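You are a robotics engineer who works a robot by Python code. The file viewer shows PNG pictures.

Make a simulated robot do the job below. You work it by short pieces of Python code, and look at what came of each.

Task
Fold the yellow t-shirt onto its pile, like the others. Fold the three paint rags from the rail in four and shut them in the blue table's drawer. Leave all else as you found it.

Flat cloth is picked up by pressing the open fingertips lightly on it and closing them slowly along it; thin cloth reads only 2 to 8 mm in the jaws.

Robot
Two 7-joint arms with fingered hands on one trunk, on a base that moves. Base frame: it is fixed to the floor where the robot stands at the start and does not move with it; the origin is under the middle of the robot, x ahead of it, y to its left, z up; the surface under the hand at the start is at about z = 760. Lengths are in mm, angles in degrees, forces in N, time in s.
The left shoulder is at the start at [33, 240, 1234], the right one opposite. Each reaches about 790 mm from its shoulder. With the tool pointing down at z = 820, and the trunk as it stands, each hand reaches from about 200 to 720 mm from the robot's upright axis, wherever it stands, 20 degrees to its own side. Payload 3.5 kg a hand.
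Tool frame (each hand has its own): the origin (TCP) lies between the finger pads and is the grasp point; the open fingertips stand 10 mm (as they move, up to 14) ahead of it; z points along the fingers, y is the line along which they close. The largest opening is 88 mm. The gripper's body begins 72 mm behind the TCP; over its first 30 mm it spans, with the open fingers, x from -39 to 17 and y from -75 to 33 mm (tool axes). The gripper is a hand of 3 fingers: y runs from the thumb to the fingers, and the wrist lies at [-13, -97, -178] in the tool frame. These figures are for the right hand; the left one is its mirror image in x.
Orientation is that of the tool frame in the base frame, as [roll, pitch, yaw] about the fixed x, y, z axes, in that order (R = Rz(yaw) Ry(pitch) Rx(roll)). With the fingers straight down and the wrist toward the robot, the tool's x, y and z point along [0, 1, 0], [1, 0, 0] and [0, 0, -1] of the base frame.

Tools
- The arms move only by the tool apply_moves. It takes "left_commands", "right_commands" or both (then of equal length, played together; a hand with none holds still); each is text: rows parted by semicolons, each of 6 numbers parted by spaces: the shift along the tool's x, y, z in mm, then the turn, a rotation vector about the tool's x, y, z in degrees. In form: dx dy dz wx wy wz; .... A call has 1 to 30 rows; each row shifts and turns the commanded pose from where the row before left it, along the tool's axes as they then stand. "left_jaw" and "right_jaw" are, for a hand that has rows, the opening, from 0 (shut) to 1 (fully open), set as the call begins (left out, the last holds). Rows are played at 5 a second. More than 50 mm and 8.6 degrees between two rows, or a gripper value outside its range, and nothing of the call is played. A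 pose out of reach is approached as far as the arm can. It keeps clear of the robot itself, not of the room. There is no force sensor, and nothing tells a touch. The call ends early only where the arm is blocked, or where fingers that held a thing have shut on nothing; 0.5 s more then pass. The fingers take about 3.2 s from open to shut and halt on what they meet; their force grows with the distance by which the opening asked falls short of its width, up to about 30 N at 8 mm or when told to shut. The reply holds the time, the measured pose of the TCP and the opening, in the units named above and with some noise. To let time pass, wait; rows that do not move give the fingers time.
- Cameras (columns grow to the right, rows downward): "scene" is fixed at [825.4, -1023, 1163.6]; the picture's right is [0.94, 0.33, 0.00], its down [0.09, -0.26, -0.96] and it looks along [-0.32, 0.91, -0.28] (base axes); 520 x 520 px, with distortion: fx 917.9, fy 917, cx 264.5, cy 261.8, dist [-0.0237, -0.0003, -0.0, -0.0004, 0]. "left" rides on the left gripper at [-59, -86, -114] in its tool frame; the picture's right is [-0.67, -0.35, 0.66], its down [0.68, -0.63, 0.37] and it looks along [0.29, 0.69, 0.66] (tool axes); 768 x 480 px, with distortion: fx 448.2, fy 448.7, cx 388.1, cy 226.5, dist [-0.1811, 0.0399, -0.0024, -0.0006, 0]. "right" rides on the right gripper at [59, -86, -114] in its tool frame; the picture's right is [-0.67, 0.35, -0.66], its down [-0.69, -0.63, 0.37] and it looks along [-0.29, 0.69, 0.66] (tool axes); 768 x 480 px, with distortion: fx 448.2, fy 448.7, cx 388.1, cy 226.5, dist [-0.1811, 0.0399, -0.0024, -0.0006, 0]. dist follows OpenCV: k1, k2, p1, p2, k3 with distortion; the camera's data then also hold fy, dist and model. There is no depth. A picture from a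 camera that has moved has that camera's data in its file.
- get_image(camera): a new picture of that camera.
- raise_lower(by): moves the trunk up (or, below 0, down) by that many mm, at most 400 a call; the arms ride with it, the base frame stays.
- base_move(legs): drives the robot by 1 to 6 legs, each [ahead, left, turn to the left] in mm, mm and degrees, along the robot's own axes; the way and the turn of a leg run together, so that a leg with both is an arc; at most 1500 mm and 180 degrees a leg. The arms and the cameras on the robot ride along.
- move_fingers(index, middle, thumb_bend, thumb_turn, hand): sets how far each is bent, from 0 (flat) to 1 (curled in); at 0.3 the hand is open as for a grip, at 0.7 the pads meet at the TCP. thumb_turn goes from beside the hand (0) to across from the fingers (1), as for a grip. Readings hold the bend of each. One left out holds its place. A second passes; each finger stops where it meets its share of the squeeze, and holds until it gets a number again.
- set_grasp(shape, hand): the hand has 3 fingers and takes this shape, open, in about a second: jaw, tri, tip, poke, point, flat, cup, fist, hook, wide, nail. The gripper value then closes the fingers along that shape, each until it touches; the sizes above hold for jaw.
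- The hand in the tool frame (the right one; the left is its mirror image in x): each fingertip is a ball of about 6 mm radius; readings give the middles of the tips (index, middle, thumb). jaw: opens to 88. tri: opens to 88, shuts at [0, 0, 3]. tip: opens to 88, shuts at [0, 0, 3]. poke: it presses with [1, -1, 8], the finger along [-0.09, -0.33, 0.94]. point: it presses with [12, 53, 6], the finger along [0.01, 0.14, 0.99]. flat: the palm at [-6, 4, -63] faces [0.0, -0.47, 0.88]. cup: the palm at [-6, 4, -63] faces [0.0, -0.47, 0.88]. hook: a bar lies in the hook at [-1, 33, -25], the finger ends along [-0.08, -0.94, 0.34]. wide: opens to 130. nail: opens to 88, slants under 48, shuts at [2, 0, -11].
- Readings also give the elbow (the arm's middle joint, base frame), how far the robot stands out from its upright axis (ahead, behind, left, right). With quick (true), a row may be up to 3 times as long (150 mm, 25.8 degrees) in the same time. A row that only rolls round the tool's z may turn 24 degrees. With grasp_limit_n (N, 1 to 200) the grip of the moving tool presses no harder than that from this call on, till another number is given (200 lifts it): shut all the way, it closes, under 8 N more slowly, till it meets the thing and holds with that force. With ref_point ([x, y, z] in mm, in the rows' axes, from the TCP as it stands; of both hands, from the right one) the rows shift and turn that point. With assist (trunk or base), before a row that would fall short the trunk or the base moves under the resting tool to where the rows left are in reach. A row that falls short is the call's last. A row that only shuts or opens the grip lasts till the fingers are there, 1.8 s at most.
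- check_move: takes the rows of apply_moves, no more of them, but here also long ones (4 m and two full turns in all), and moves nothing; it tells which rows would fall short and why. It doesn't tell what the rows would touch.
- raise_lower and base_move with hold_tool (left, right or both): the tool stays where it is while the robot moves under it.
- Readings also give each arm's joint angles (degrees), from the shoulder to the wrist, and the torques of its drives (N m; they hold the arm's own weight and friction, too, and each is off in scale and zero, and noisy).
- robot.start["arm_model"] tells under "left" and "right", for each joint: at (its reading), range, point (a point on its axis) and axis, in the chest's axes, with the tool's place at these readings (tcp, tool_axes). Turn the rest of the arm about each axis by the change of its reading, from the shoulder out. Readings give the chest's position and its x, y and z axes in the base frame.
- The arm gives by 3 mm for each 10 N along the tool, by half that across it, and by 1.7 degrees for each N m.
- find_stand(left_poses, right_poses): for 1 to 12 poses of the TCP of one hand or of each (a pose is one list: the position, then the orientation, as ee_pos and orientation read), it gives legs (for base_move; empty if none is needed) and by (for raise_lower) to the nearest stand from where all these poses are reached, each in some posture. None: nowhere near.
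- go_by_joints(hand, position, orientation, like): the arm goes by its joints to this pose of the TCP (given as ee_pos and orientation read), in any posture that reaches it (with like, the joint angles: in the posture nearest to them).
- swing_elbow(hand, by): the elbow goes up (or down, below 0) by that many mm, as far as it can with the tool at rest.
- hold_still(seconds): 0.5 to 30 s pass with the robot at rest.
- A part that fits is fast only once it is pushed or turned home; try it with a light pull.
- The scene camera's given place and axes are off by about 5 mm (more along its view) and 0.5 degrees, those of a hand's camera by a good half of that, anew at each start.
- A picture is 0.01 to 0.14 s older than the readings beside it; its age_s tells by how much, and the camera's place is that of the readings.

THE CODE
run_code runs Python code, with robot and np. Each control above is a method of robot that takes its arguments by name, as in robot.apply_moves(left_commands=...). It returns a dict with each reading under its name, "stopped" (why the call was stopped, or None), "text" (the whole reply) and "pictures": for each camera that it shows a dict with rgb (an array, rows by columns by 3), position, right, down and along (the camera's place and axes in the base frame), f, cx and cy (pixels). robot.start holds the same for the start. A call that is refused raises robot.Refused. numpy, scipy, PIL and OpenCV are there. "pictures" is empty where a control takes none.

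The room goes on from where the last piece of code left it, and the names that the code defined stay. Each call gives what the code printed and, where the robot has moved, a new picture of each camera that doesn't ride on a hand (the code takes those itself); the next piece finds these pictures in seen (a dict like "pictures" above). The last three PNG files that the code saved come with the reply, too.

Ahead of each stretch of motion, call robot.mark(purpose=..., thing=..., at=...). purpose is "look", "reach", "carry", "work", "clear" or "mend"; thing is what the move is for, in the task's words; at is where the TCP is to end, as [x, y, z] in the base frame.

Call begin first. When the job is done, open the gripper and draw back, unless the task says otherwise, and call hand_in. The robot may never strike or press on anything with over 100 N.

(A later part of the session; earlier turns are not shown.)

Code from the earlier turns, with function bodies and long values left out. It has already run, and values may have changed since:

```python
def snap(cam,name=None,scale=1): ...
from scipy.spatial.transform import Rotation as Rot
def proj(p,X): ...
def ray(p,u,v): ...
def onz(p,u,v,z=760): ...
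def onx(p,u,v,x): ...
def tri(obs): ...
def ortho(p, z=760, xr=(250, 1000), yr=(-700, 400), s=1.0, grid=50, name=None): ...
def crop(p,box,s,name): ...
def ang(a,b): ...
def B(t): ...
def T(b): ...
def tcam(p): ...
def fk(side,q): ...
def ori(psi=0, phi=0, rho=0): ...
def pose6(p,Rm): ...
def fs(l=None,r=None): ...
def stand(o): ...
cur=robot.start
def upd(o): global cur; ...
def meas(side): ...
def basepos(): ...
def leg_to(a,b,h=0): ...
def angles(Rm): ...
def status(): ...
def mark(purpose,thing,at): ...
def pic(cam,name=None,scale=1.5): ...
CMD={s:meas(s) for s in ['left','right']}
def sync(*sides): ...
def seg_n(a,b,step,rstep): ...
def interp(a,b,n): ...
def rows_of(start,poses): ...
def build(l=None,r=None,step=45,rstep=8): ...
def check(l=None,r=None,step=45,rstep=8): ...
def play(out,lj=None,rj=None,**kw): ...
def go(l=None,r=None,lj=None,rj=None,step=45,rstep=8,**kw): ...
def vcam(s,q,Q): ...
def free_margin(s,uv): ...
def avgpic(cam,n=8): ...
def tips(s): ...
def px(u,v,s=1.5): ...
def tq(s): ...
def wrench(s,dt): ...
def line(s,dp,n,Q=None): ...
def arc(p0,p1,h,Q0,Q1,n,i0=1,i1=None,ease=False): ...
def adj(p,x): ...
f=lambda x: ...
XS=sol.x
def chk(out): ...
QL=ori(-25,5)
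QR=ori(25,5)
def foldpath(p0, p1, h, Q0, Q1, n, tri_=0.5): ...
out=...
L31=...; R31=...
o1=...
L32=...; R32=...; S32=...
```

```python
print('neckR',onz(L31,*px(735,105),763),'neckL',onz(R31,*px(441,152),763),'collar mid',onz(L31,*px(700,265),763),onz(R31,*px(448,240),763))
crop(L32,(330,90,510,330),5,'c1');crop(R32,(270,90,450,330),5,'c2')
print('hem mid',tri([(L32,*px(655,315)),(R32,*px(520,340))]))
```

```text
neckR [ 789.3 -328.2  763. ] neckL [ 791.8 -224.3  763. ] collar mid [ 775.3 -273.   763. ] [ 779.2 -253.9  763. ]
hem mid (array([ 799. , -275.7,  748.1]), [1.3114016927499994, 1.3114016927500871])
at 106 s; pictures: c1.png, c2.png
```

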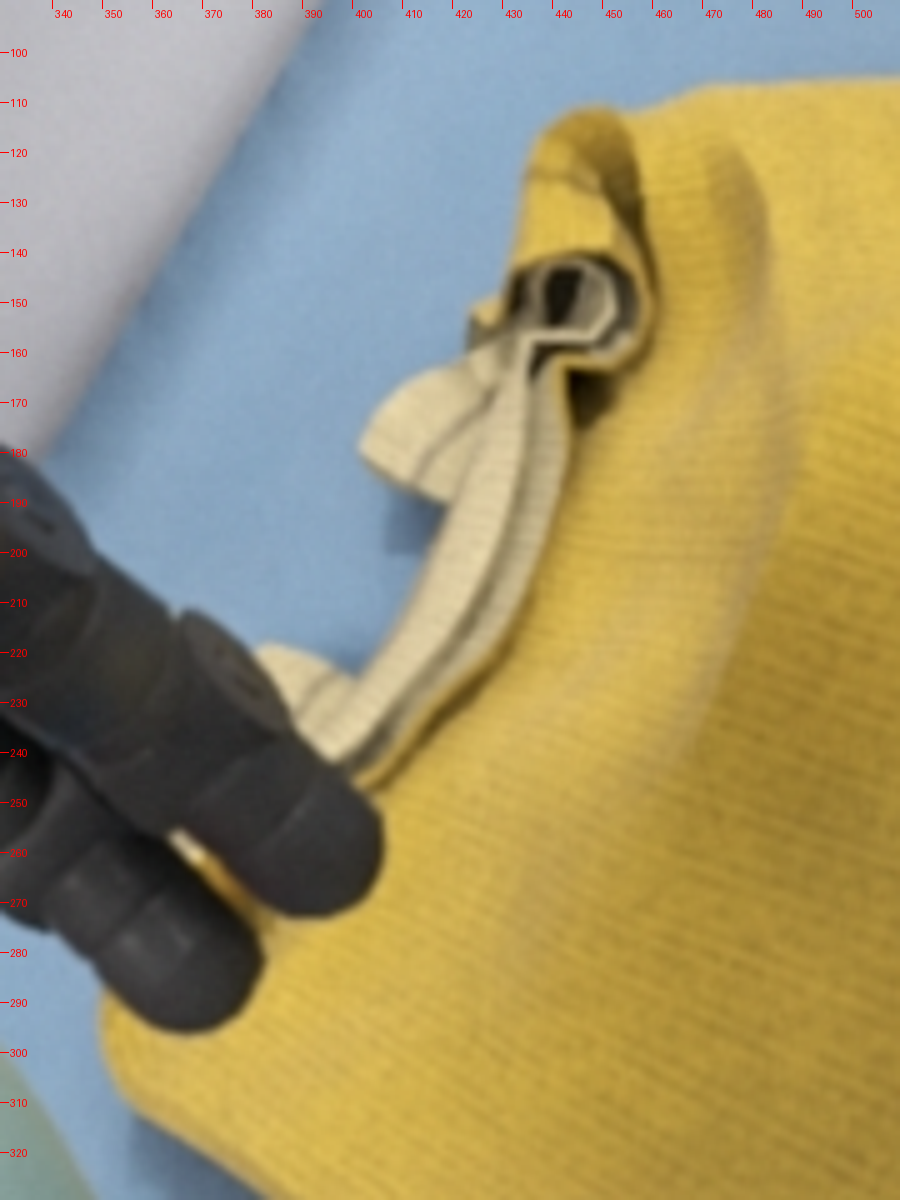

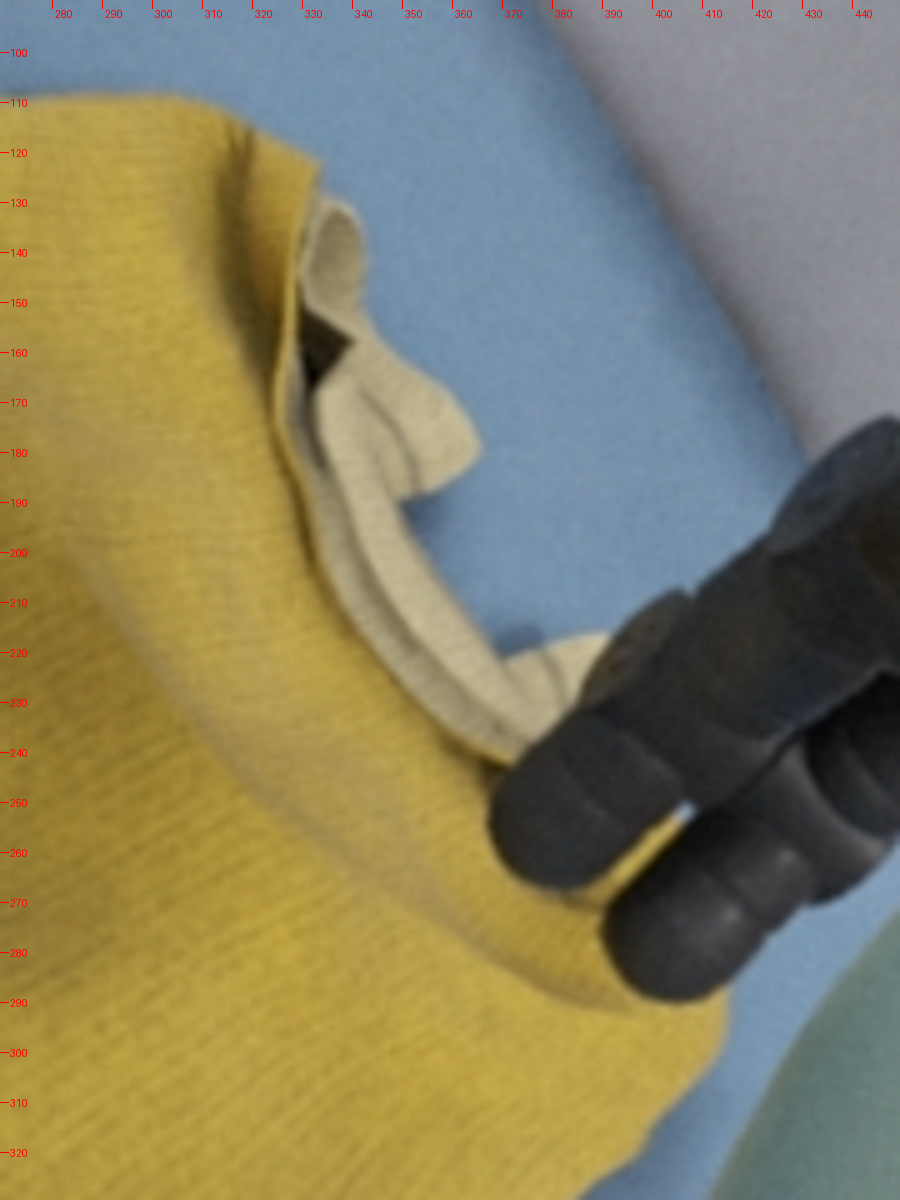

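```python
QL=ori(-24,9);QR=ori(24,9)
gL=np.array([612,-214,772.]);gR=np.array([612,-327,772.])
out=build([(gL+[0,0,40],QL),(gL,QL)],[(gR+[0,0,40],QR),(gR,QR)],step=[30,10])
if chk(out):
    t0={s:tq(s) for s in CMD}
    mark('reach','yellow t-shirt',gR)
    play(out);status()
    for s in CMD: print(s,meas(s)[0]-CMD[s][0],tips(s),wrench(s,tq(s)-t0[s]))
    L33=pic('left','left');R33=pic('right','right');S33=adj(pic('scene'),XS)
    crop(S33,(350,300,520,440),6,'c1')
```

```text
7 every row is in reach
t 107.5 stopped None base [  78.6 -256.8    0.4] trunk [-236.0, 219.0] chest [  88.1 -257.8 1159.2] bow 7.4
  left [ 610.  -214.9  774.7] [-24.3   9.1   0.1] w 40.6 elbow [ 382.7   95.5 1021. ] q [ 60.5  36.9 -76.1  93.5  33.4 -56.9  82.2]
  right [ 610.5 -328.   774.2] [24.4  9.1 -0.3] w 40.3 elbow [ 325.3 -616.6  950. ] q [ 40.8  33.5 -50.1  96.2  34.8 -62.7  58.2]
left [-2.  -0.9  2.7] [[ 632.  -230.6  776.3]
 [ 638.5 -218.4  776.2]
 [ 585.8 -204.   768.2]] [ 5.  -0.6  5.5]
right [-1.5 -1.   2.2] [[ 631.9 -312.3  775.8]
 [ 637.7 -325.2  774.9]
 [ 586.4 -339.   768.2]] [4.3 0.4 2.3]
at 107 s; pictures: scene, left.png, right.png, c1.png
```

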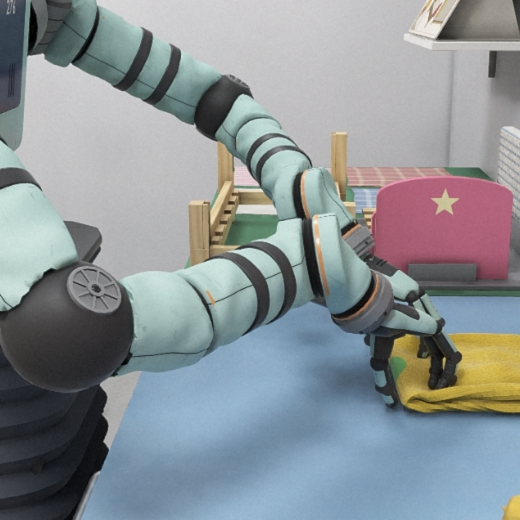

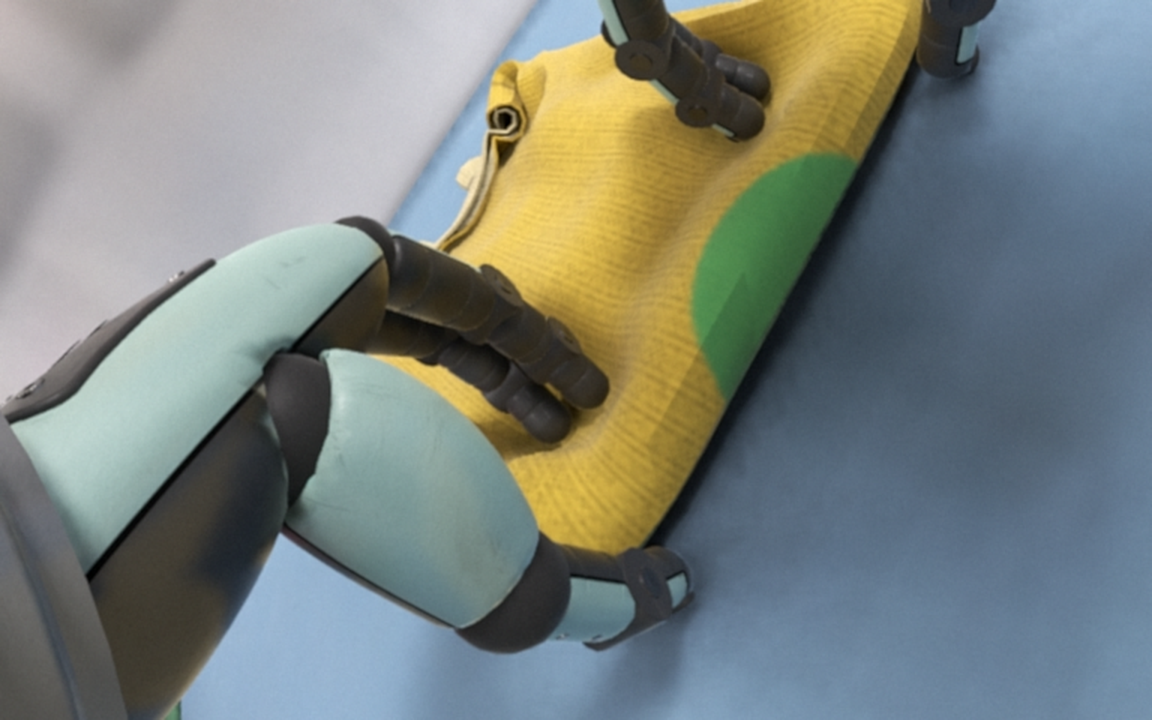

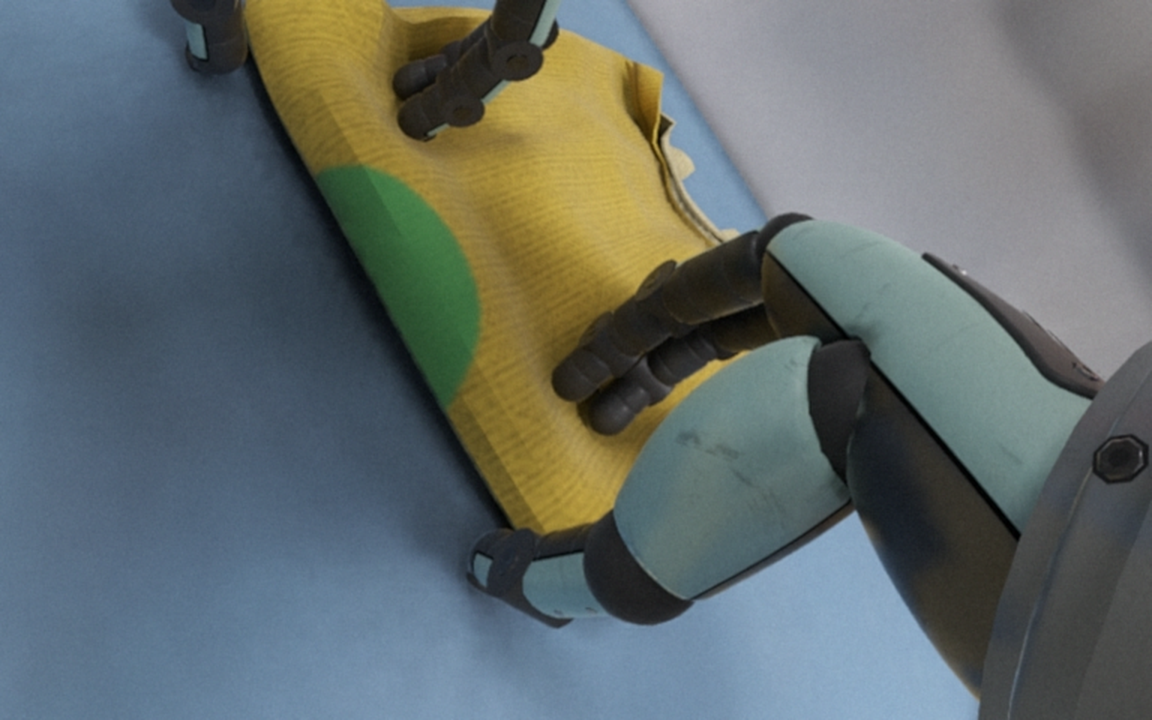

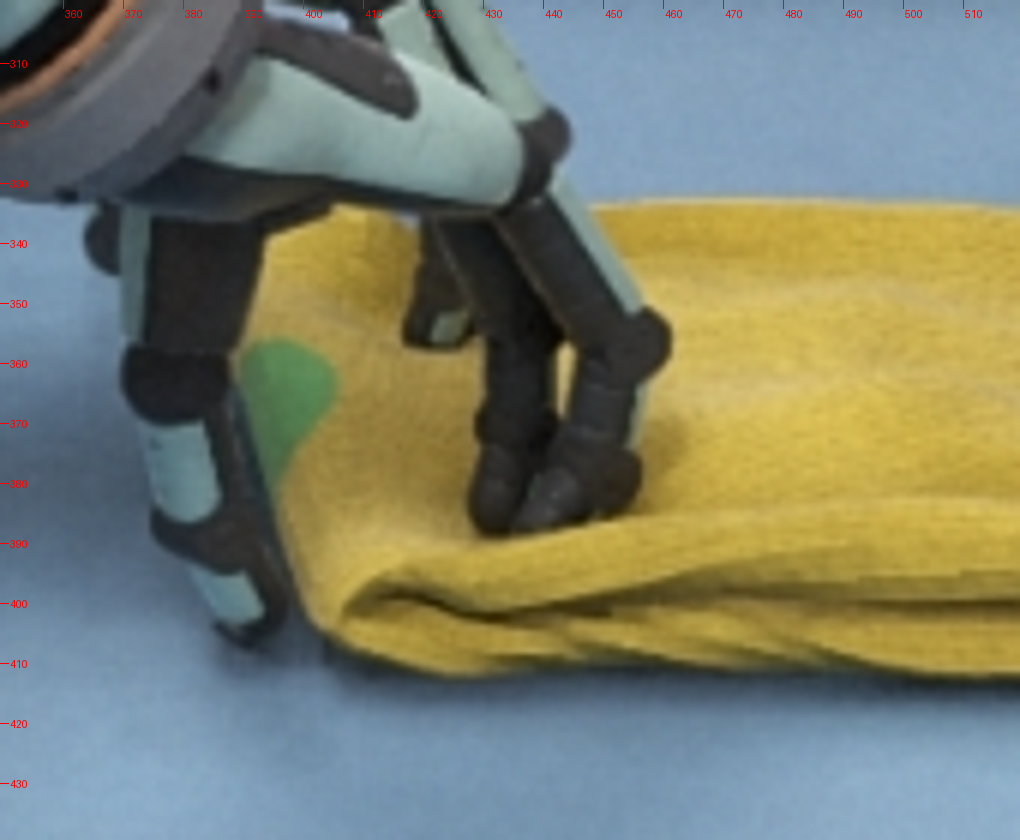

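```python
mark('reach','yellow t-shirt',gR+[14,3,-2])
out={'left':line('left',[14,-3,-2.5],6),'right':line('right',[14,3,-2.5],6)}
for s in out: out[s]+= [out[s][-1]]*3
play(out,0,0);status()
for s in CMD: print(s,meas(s)[0]-CMD[s][0],tips(s),wrench(s,tq(s)-t0[s]))
if min(cur['left_grip_width'],cur['right_grip_width'])>0.5:
    mark('carry','yellow t-shirt',[810,-755,846])
    go([([628,-216,795],ori(-24,9)),([645,-216,850],ori(-24,8))],[([628,-325,795],ori(24,9)),([645,-325,850],ori(24,8))],step=[12,28]);status()
L34=pic('left','left');R34=pic('right','right');S34=adj(pic('scene'),XS)
crop(S34,(350,240,520,440),5,'c1')
```

```text
t 109.8 stopped None base [  78.6 -256.8    0.4] trunk [-236.0, 219.0] chest [  85.6 -257.8 1159.1] bow 7.3
  left [ 623.2 -219.   776.1] [-24.5   9.4  -0. ] w 2.0 elbow [ 387.3   86.7 1023. ] q [ 61.8  35.4 -76.1  89.6  34.3 -54.3  80.1]
  right [ 624.3 -323.7  775.1] [24.1  9.7  0. ] w 1.3 elbow [ 333.1 -608.6  953. ] q [ 42.6  32.1 -50.1  92.3  35.  -60.5  56.9]
left [-2.8 -2.   6.6] [[ 633.  -228.9  773.9]
 [ 638.7 -215.6  774.6]
 [ 616.8 -216.9  770.5]] [ 0.2 -3.2 15.4]
right [-1.7  0.3  5.6] [[ 627.8 -316.4  771.9]
 [ 634.3 -332.6  773.6]
 [ 615.9 -326.6  770.4]] [4.4 3.7 8.6]
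t 112.7 stopped None base [  78.6 -256.8    0.4] trunk [-236.0, 219.0] chest [  90.3 -257.8 1158.4] bow 7.6
  left [ 645.3 -216.5  849.2] [-24.4   7.8   0.1] w 1.3 elbow [ 408.4   93.8 1074. ] q [ 71.   39.9 -74.8  94.1  49.6 -60.1  77.2]
  right [ 644.5 -325.3  850.1] [24.1  8.1 -0.2] w 0.0 elbow [ 363.6 -614.9  989. ] q [ 50.5  35.5 -47.2  97.5  48.7 -72.4  58.9]
at 113 s; pictures: scene, left.png, right.png, c1.png
```

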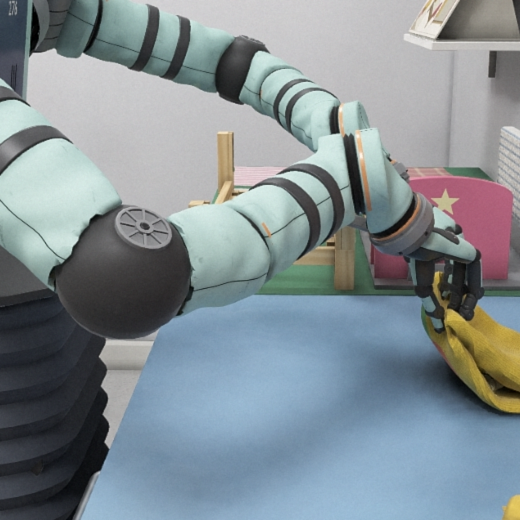

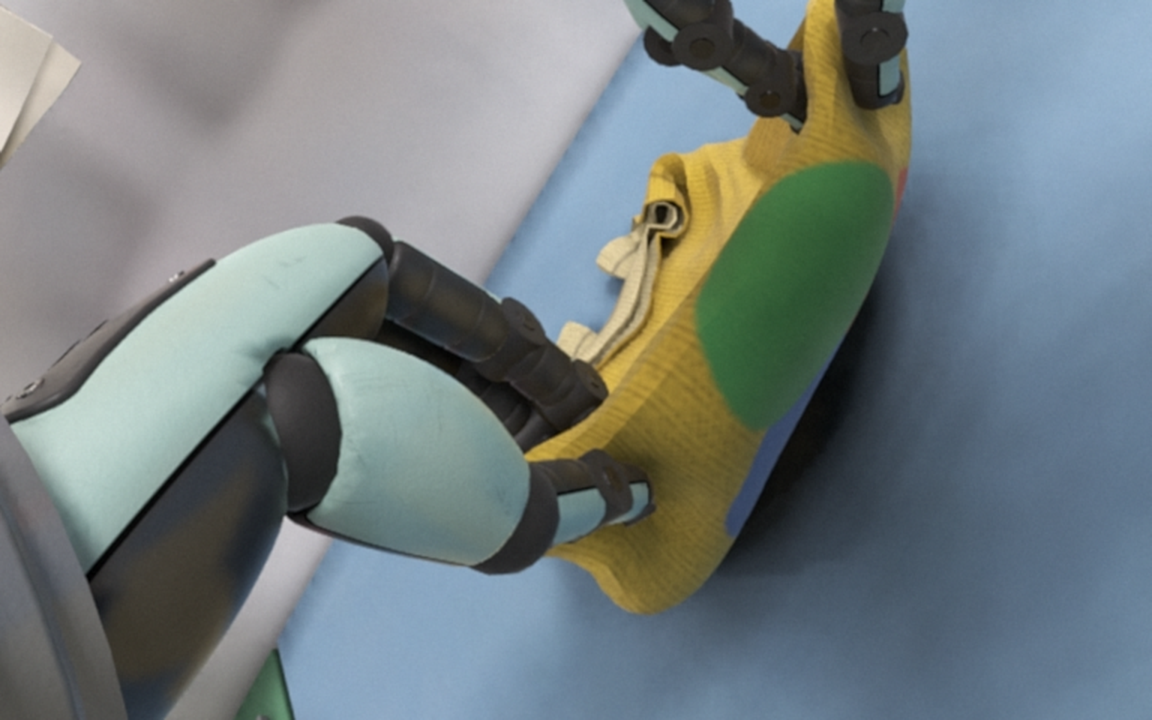

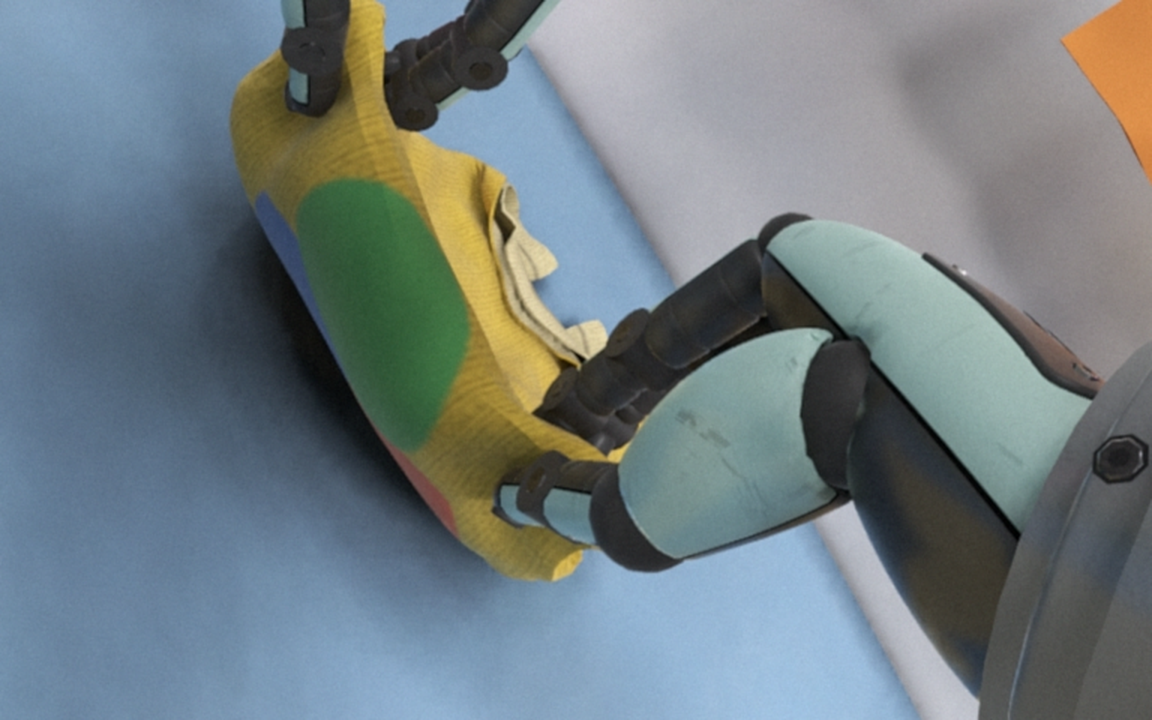

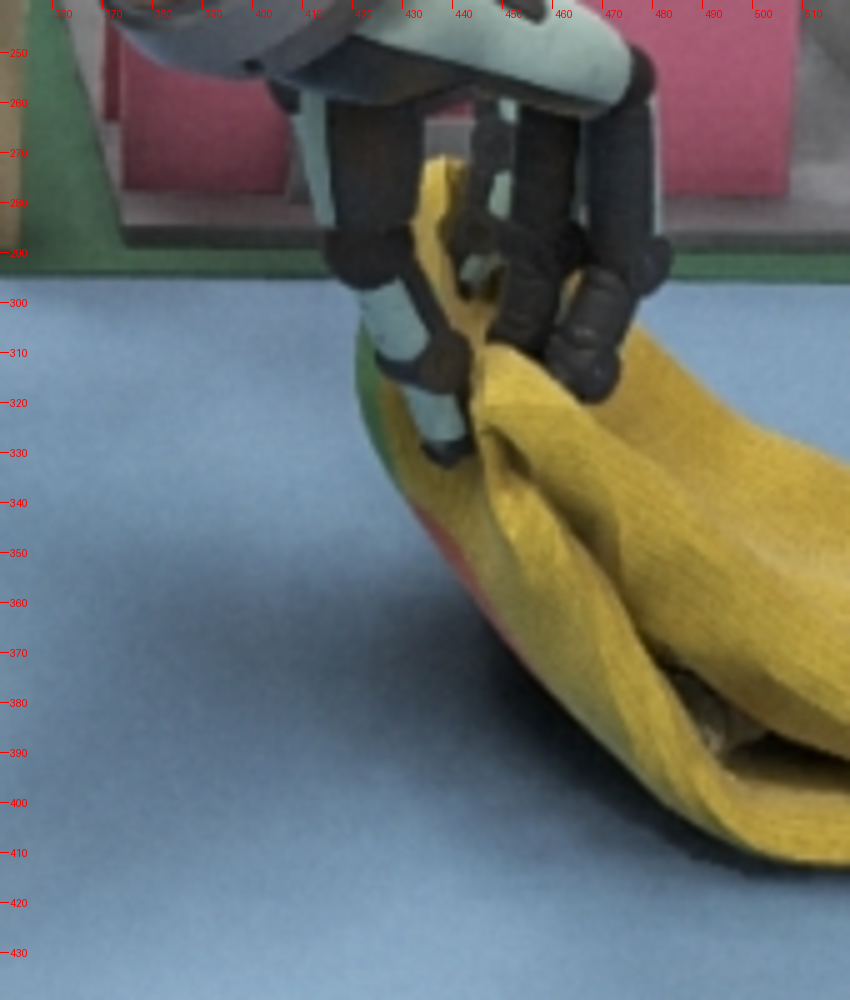

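```python
l=[([655,-216,920],ori(-24,6)),([635,-216,990],ori(-24,4)),([565,-216,1045],ori(-24,2))]
r=[([655,-325,920],ori(24,6)),([635,-325,990],ori(24,4)),([565,-325,1045],ori(24,2))]
out=build(l,r,step=[26,26,18])
if chk(out):
    play(out);status()
L35=pic('left','left');R35=pic('right','right');S35=adj(pic('scene'),XS)
crop(S35,(280,100,480,420),3,'c1')
```

```text
11 every row is in reach
t 116.2 stopped None base [  78.6 -256.8    0.4] trunk [-236.0, 219.0] chest [  90.  -257.9 1158.8] bow 7.5
  left [ 565.5 -217.1 1045.2] [-24.    1.6   0.1] w 1.0 elbow [ 410.1  116.3 1217. ] q [ 95.3  52.8 -70.5 115.9  89.  -84.9  89.2]
  right [ 563.8 -325.8 1045.3] [24.   2.1 -0.2] w 0.0 elbow [ 409.9 -637.7 1114. ] q [  72.4   47.5  -42.8  119.5   91.  -109.3   87.5]
at 120 s; pictures: scene, left.png, right.png, c1.png
```

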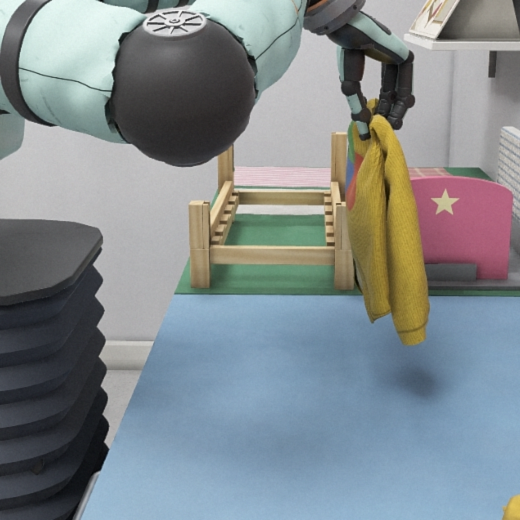

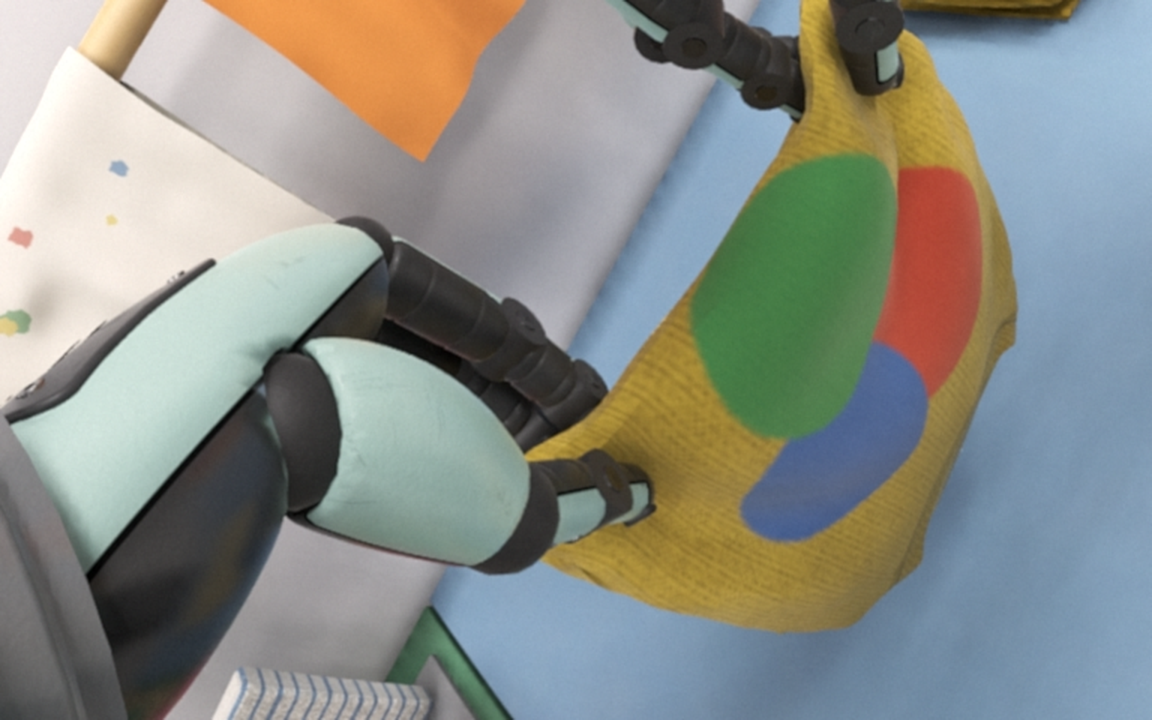

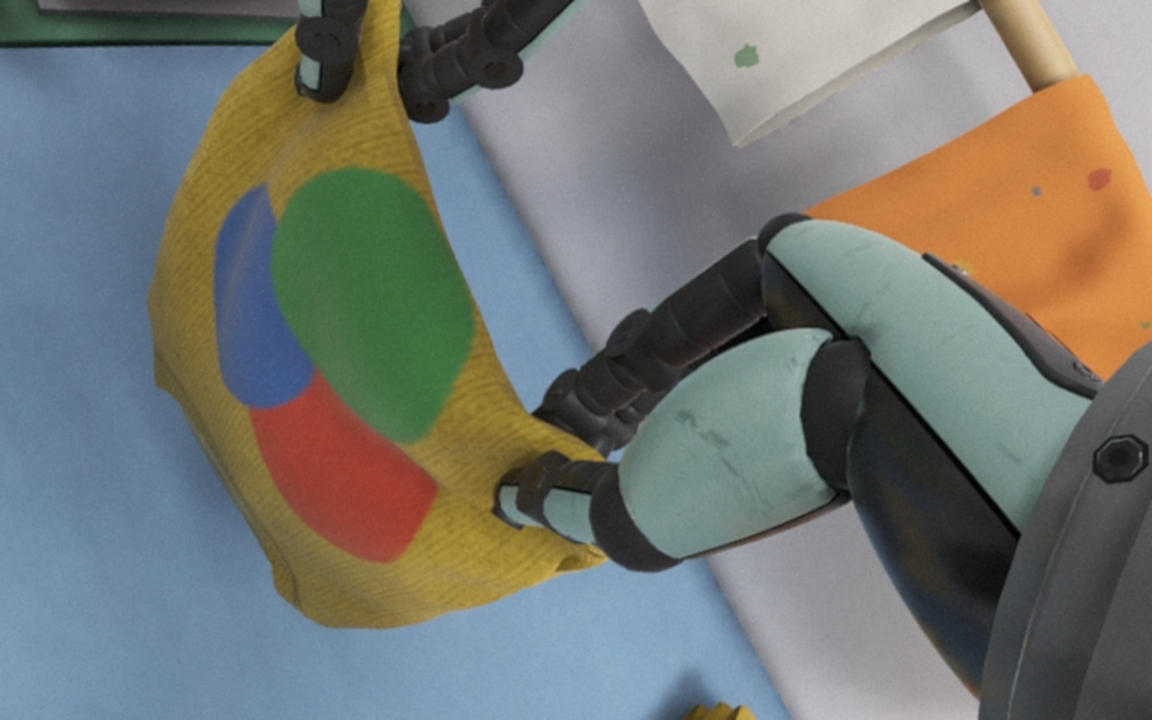

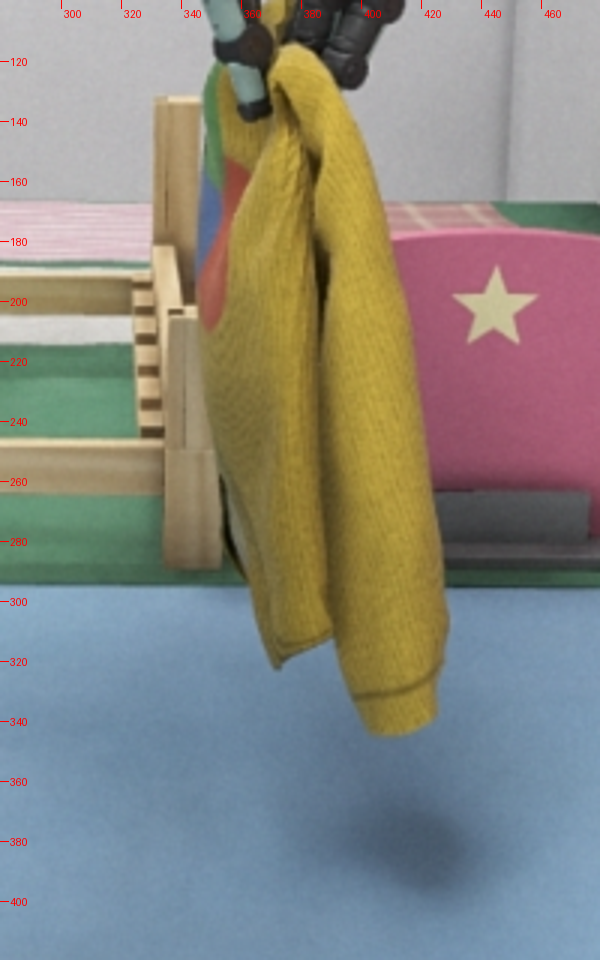

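```python
def ony(p,u,v,y):
    d=ray(p,u,v);return p['position']+d*(y-p['position'][1])/d[1]
print('hem',ony(S35,415,343,-345),'collar',ony(S35,372,321,-322),'shoulder',ony(S35,390,310,-350))
mark('carry','yellow t-shirt',[810,-755,846])
p=basepos();lg=leg_to(100,p[1]-430-8,0);print(lg)
o=upd(robot.base_move(legs=[lg]));sync();status()
L36=pic('left','left');R36=pic('right','right')
```

```text
hem [ 607.7 -345.   833.6] collar [ 566.  -322.   848.5] shoulder [ 580.9 -350.   870.2]
[19.87796665513417, -438.0729454268629, -0.3999999999999986]
t 123.5 stopped None base [  97.6 -696.8   -0.4] trunk [-235.0, 219.0] chest [ 111.2 -691.6 1158.8] bow 7.5
  left [ 587.3 -658.  1045.1] [-24.9   1.6  -0. ] w 1.0 elbow [ 437.2 -324.7 1217. ] q [ 95.3  52.8 -70.5 115.9  89.  -84.9  89.2]
  right [ 584.  -766.5 1045.7] [23.2  2.1 -0.2] w 0.0 elbow [  424.6 -1078.   1114. ] q [  72.4   47.5  -42.8  119.5   91.  -109.3   87.5]
at 125 s; pictures: scene, left.png, right.png
```

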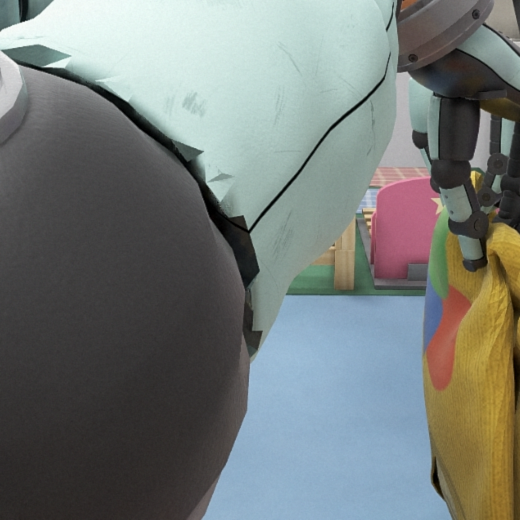

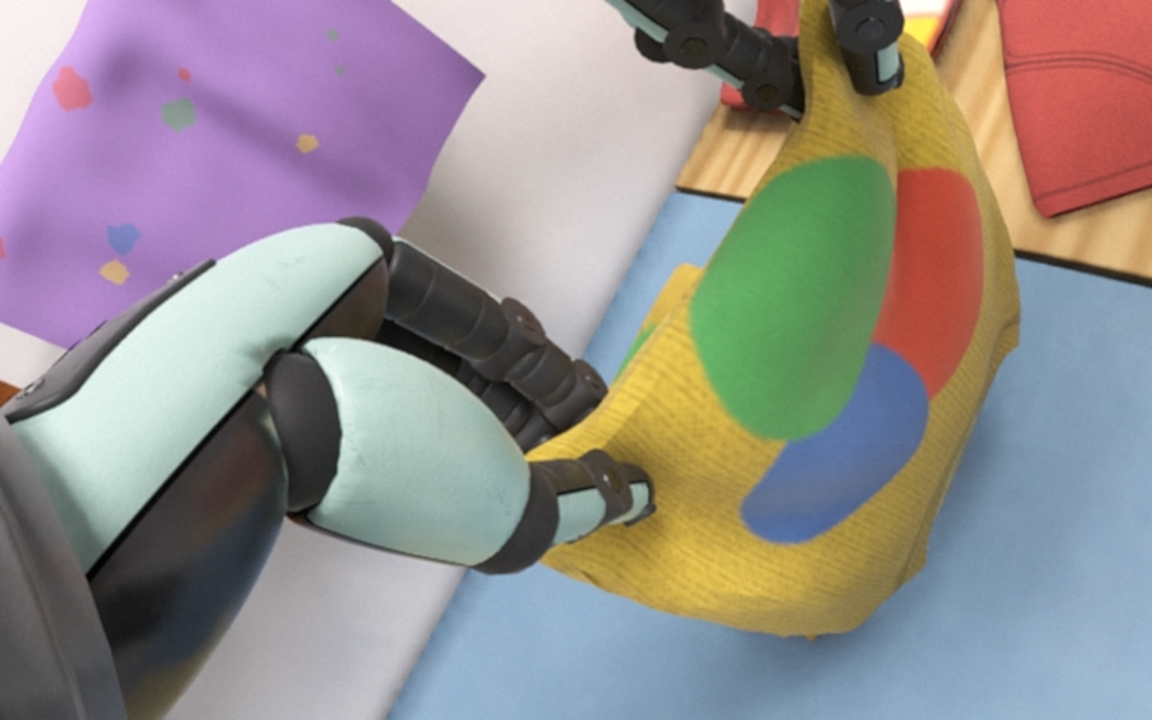

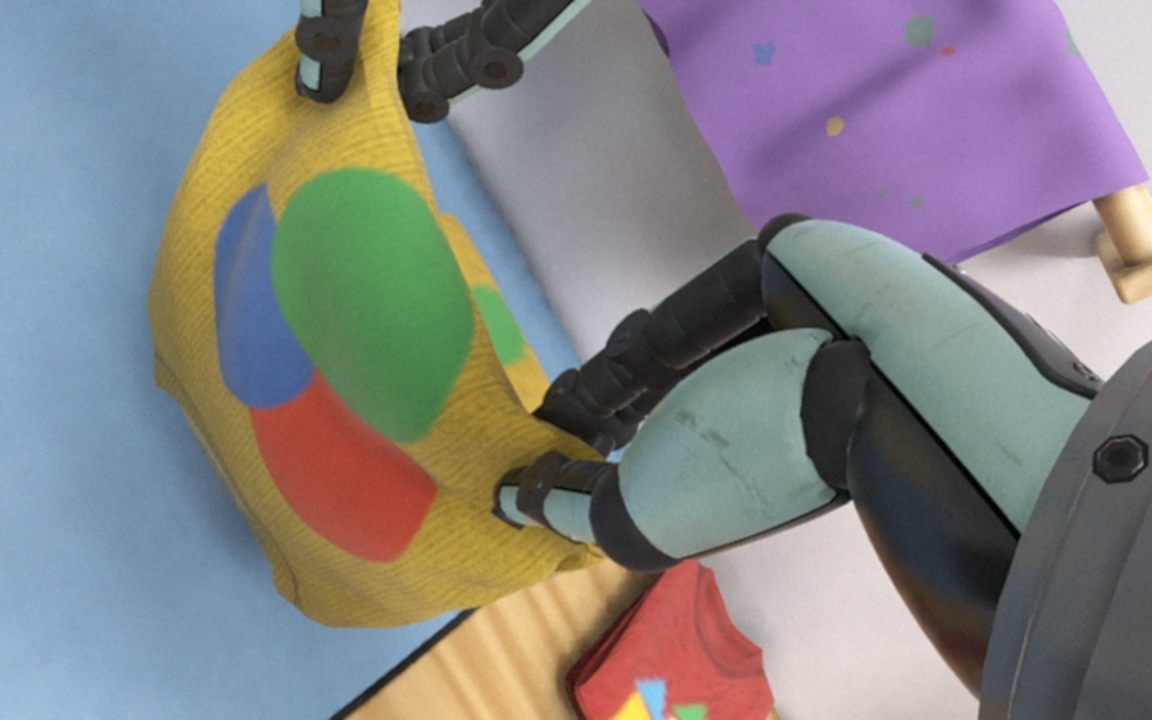

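```python
print('pile far R',onz(L36,*px(683,265),814),'far L',onz(R36,*px(447,213),814))
W=[(562,1036,2),(553,1012,2),(590,990,2),(660,952,2),(730,908,3),(785,870,4),(810,850,5)]
l=[([a,-646.5,z],ori(-24,f)) for a,z,f in W];r=[([a,-755.5,z],ori(24,f)) for a,z,f in W]
out=build(l,r,step=[14,14,20,24,24,22,12])
if chk(out):
    mark('carry','yellow t-shirt',[810,-755,850])
    play(out);status()
    L37=pic('left','left');R37=pic('right','right')
```

```text
pile far R [ 830.1 -778.5  814. ] far L [ 832.5 -608.8  814. ]
23 every row is in reach
t 130.2 stopped None base [  97.6 -696.5   -0.4] trunk [-235.0, 219.0] chest [ 111.9 -693.3 1158.3] bow 7.6
  left [ 811.1 -648.   850.3] [-24.1   4.8   0.3] w 1.0 elbow [ 459.9 -463.7 1085. ] q [ 80.2  18.8 -68.7  36.5  79.2 -43.6  25.5]
  right [ 810.8 -757.1  849.6] [24.   4.8  0.1] w 0.0 elbow [ 449.2 -928.5 1057. ] q [ 73.1  16.7 -45.   38.1  64.7 -52.   20. ]
at 130 s; pictures: scene, left.png, right.png
```

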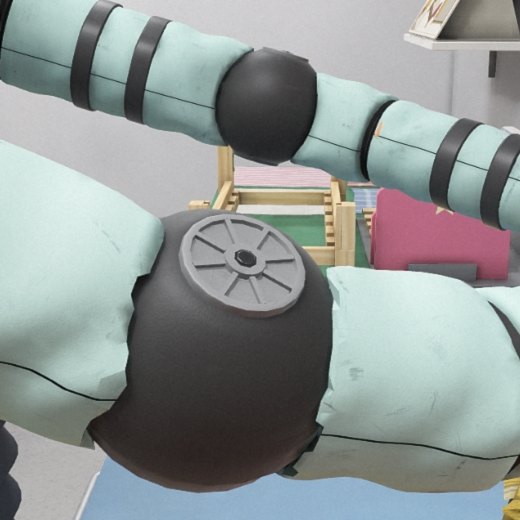

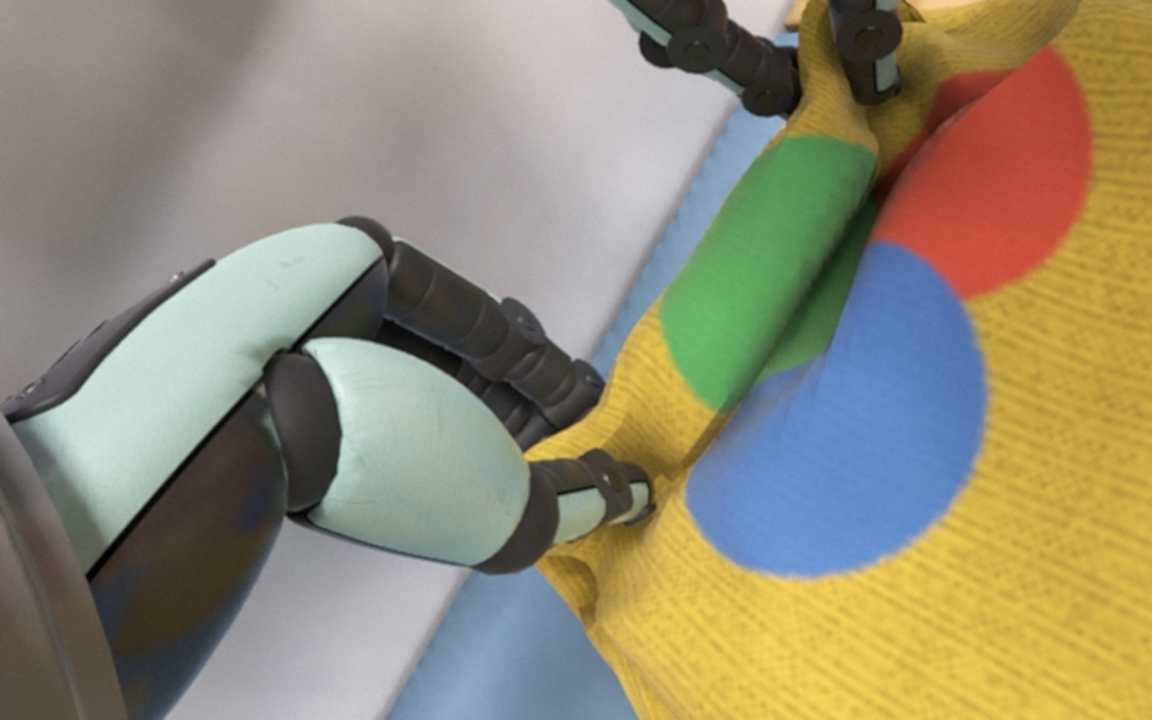

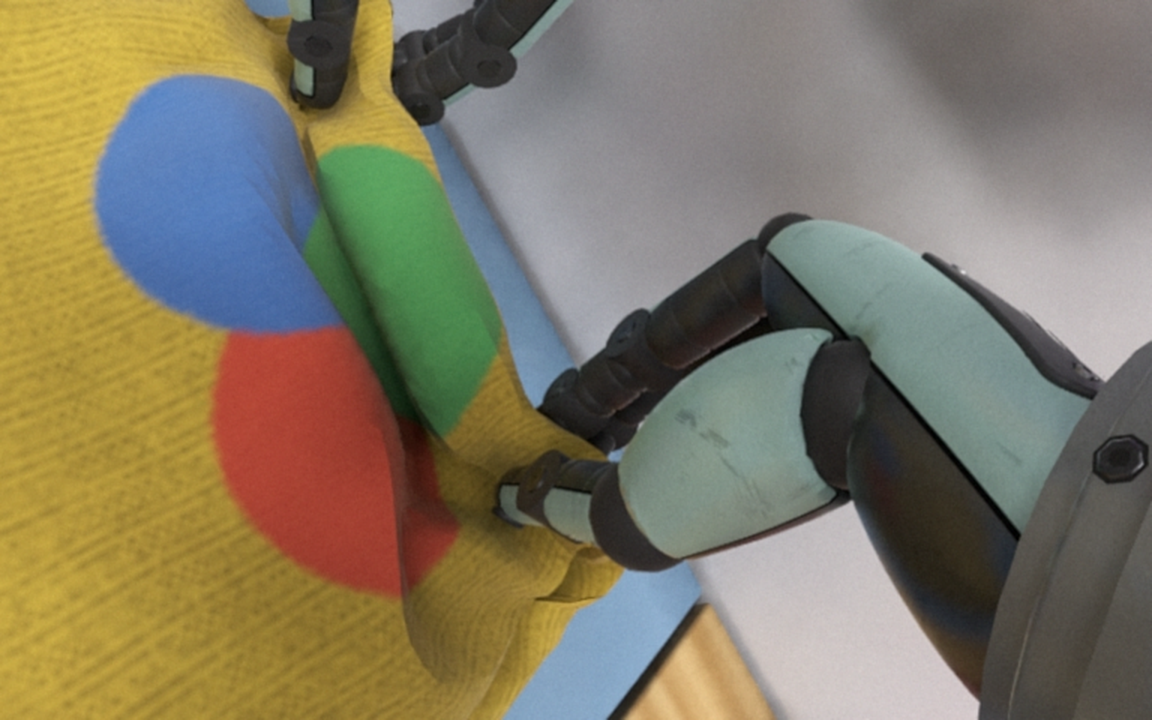

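```python
o1={}
for s,b,sg in (('left',-646.5,-1),('right',-755.5,1)):
    o1[s]=interp(CMD[s],(np.array([833,b+7*sg,853.]),ori(24*sg,14)),6)
    o1[s]+=interp(o1[s][-1],(np.array([846,b+9*sg,858.]),ori(24*sg,19)),2)
    o1[s]+=interp(o1[s][-1],(np.array([840,b+7*sg,895.]),ori(24*sg,20)),2)
    o1[s]+=interp(o1[s][-1],(np.array([640,b-25*sg,945.]),ori(24*sg,8)),5)
if chk(o1):
    mark('clear','yellow t-shirt',[640,-780,945])
    play(o1,0.45,0.45);status()
    L38=pic('left','left');R38=pic('right','right')
    ortho(R38,z=835,xr=(560,900),yr=(-860,-540),s=3,grid=50,name='c1')
```

```text
15 every row is in reach
t 134.2 stopped None base [  97.6 -696.5   -0.4] trunk [-235.0, 219.0] chest [ 110.8 -693.4 1158.8] bow 7.5
  left [ 639.1 -622.8  945.2] [-23.8   8.2   0.2] w 40.3 elbow [ 421.8 -296.9 1125. ] q [ 75.2  52.3 -68.1 111.   62.6 -72.1  80.6]
  right [ 639.1 -783.2  944.3] [23.9  8.1 -0.2] w 40.3 elbow [  389.8 -1078.7  1024. ] q [ 54.7  41.9 -40.6 110.8  63.6 -88.6  65.6]
at 134 s; pictures: scene, left.png, right.png, c1.png
```

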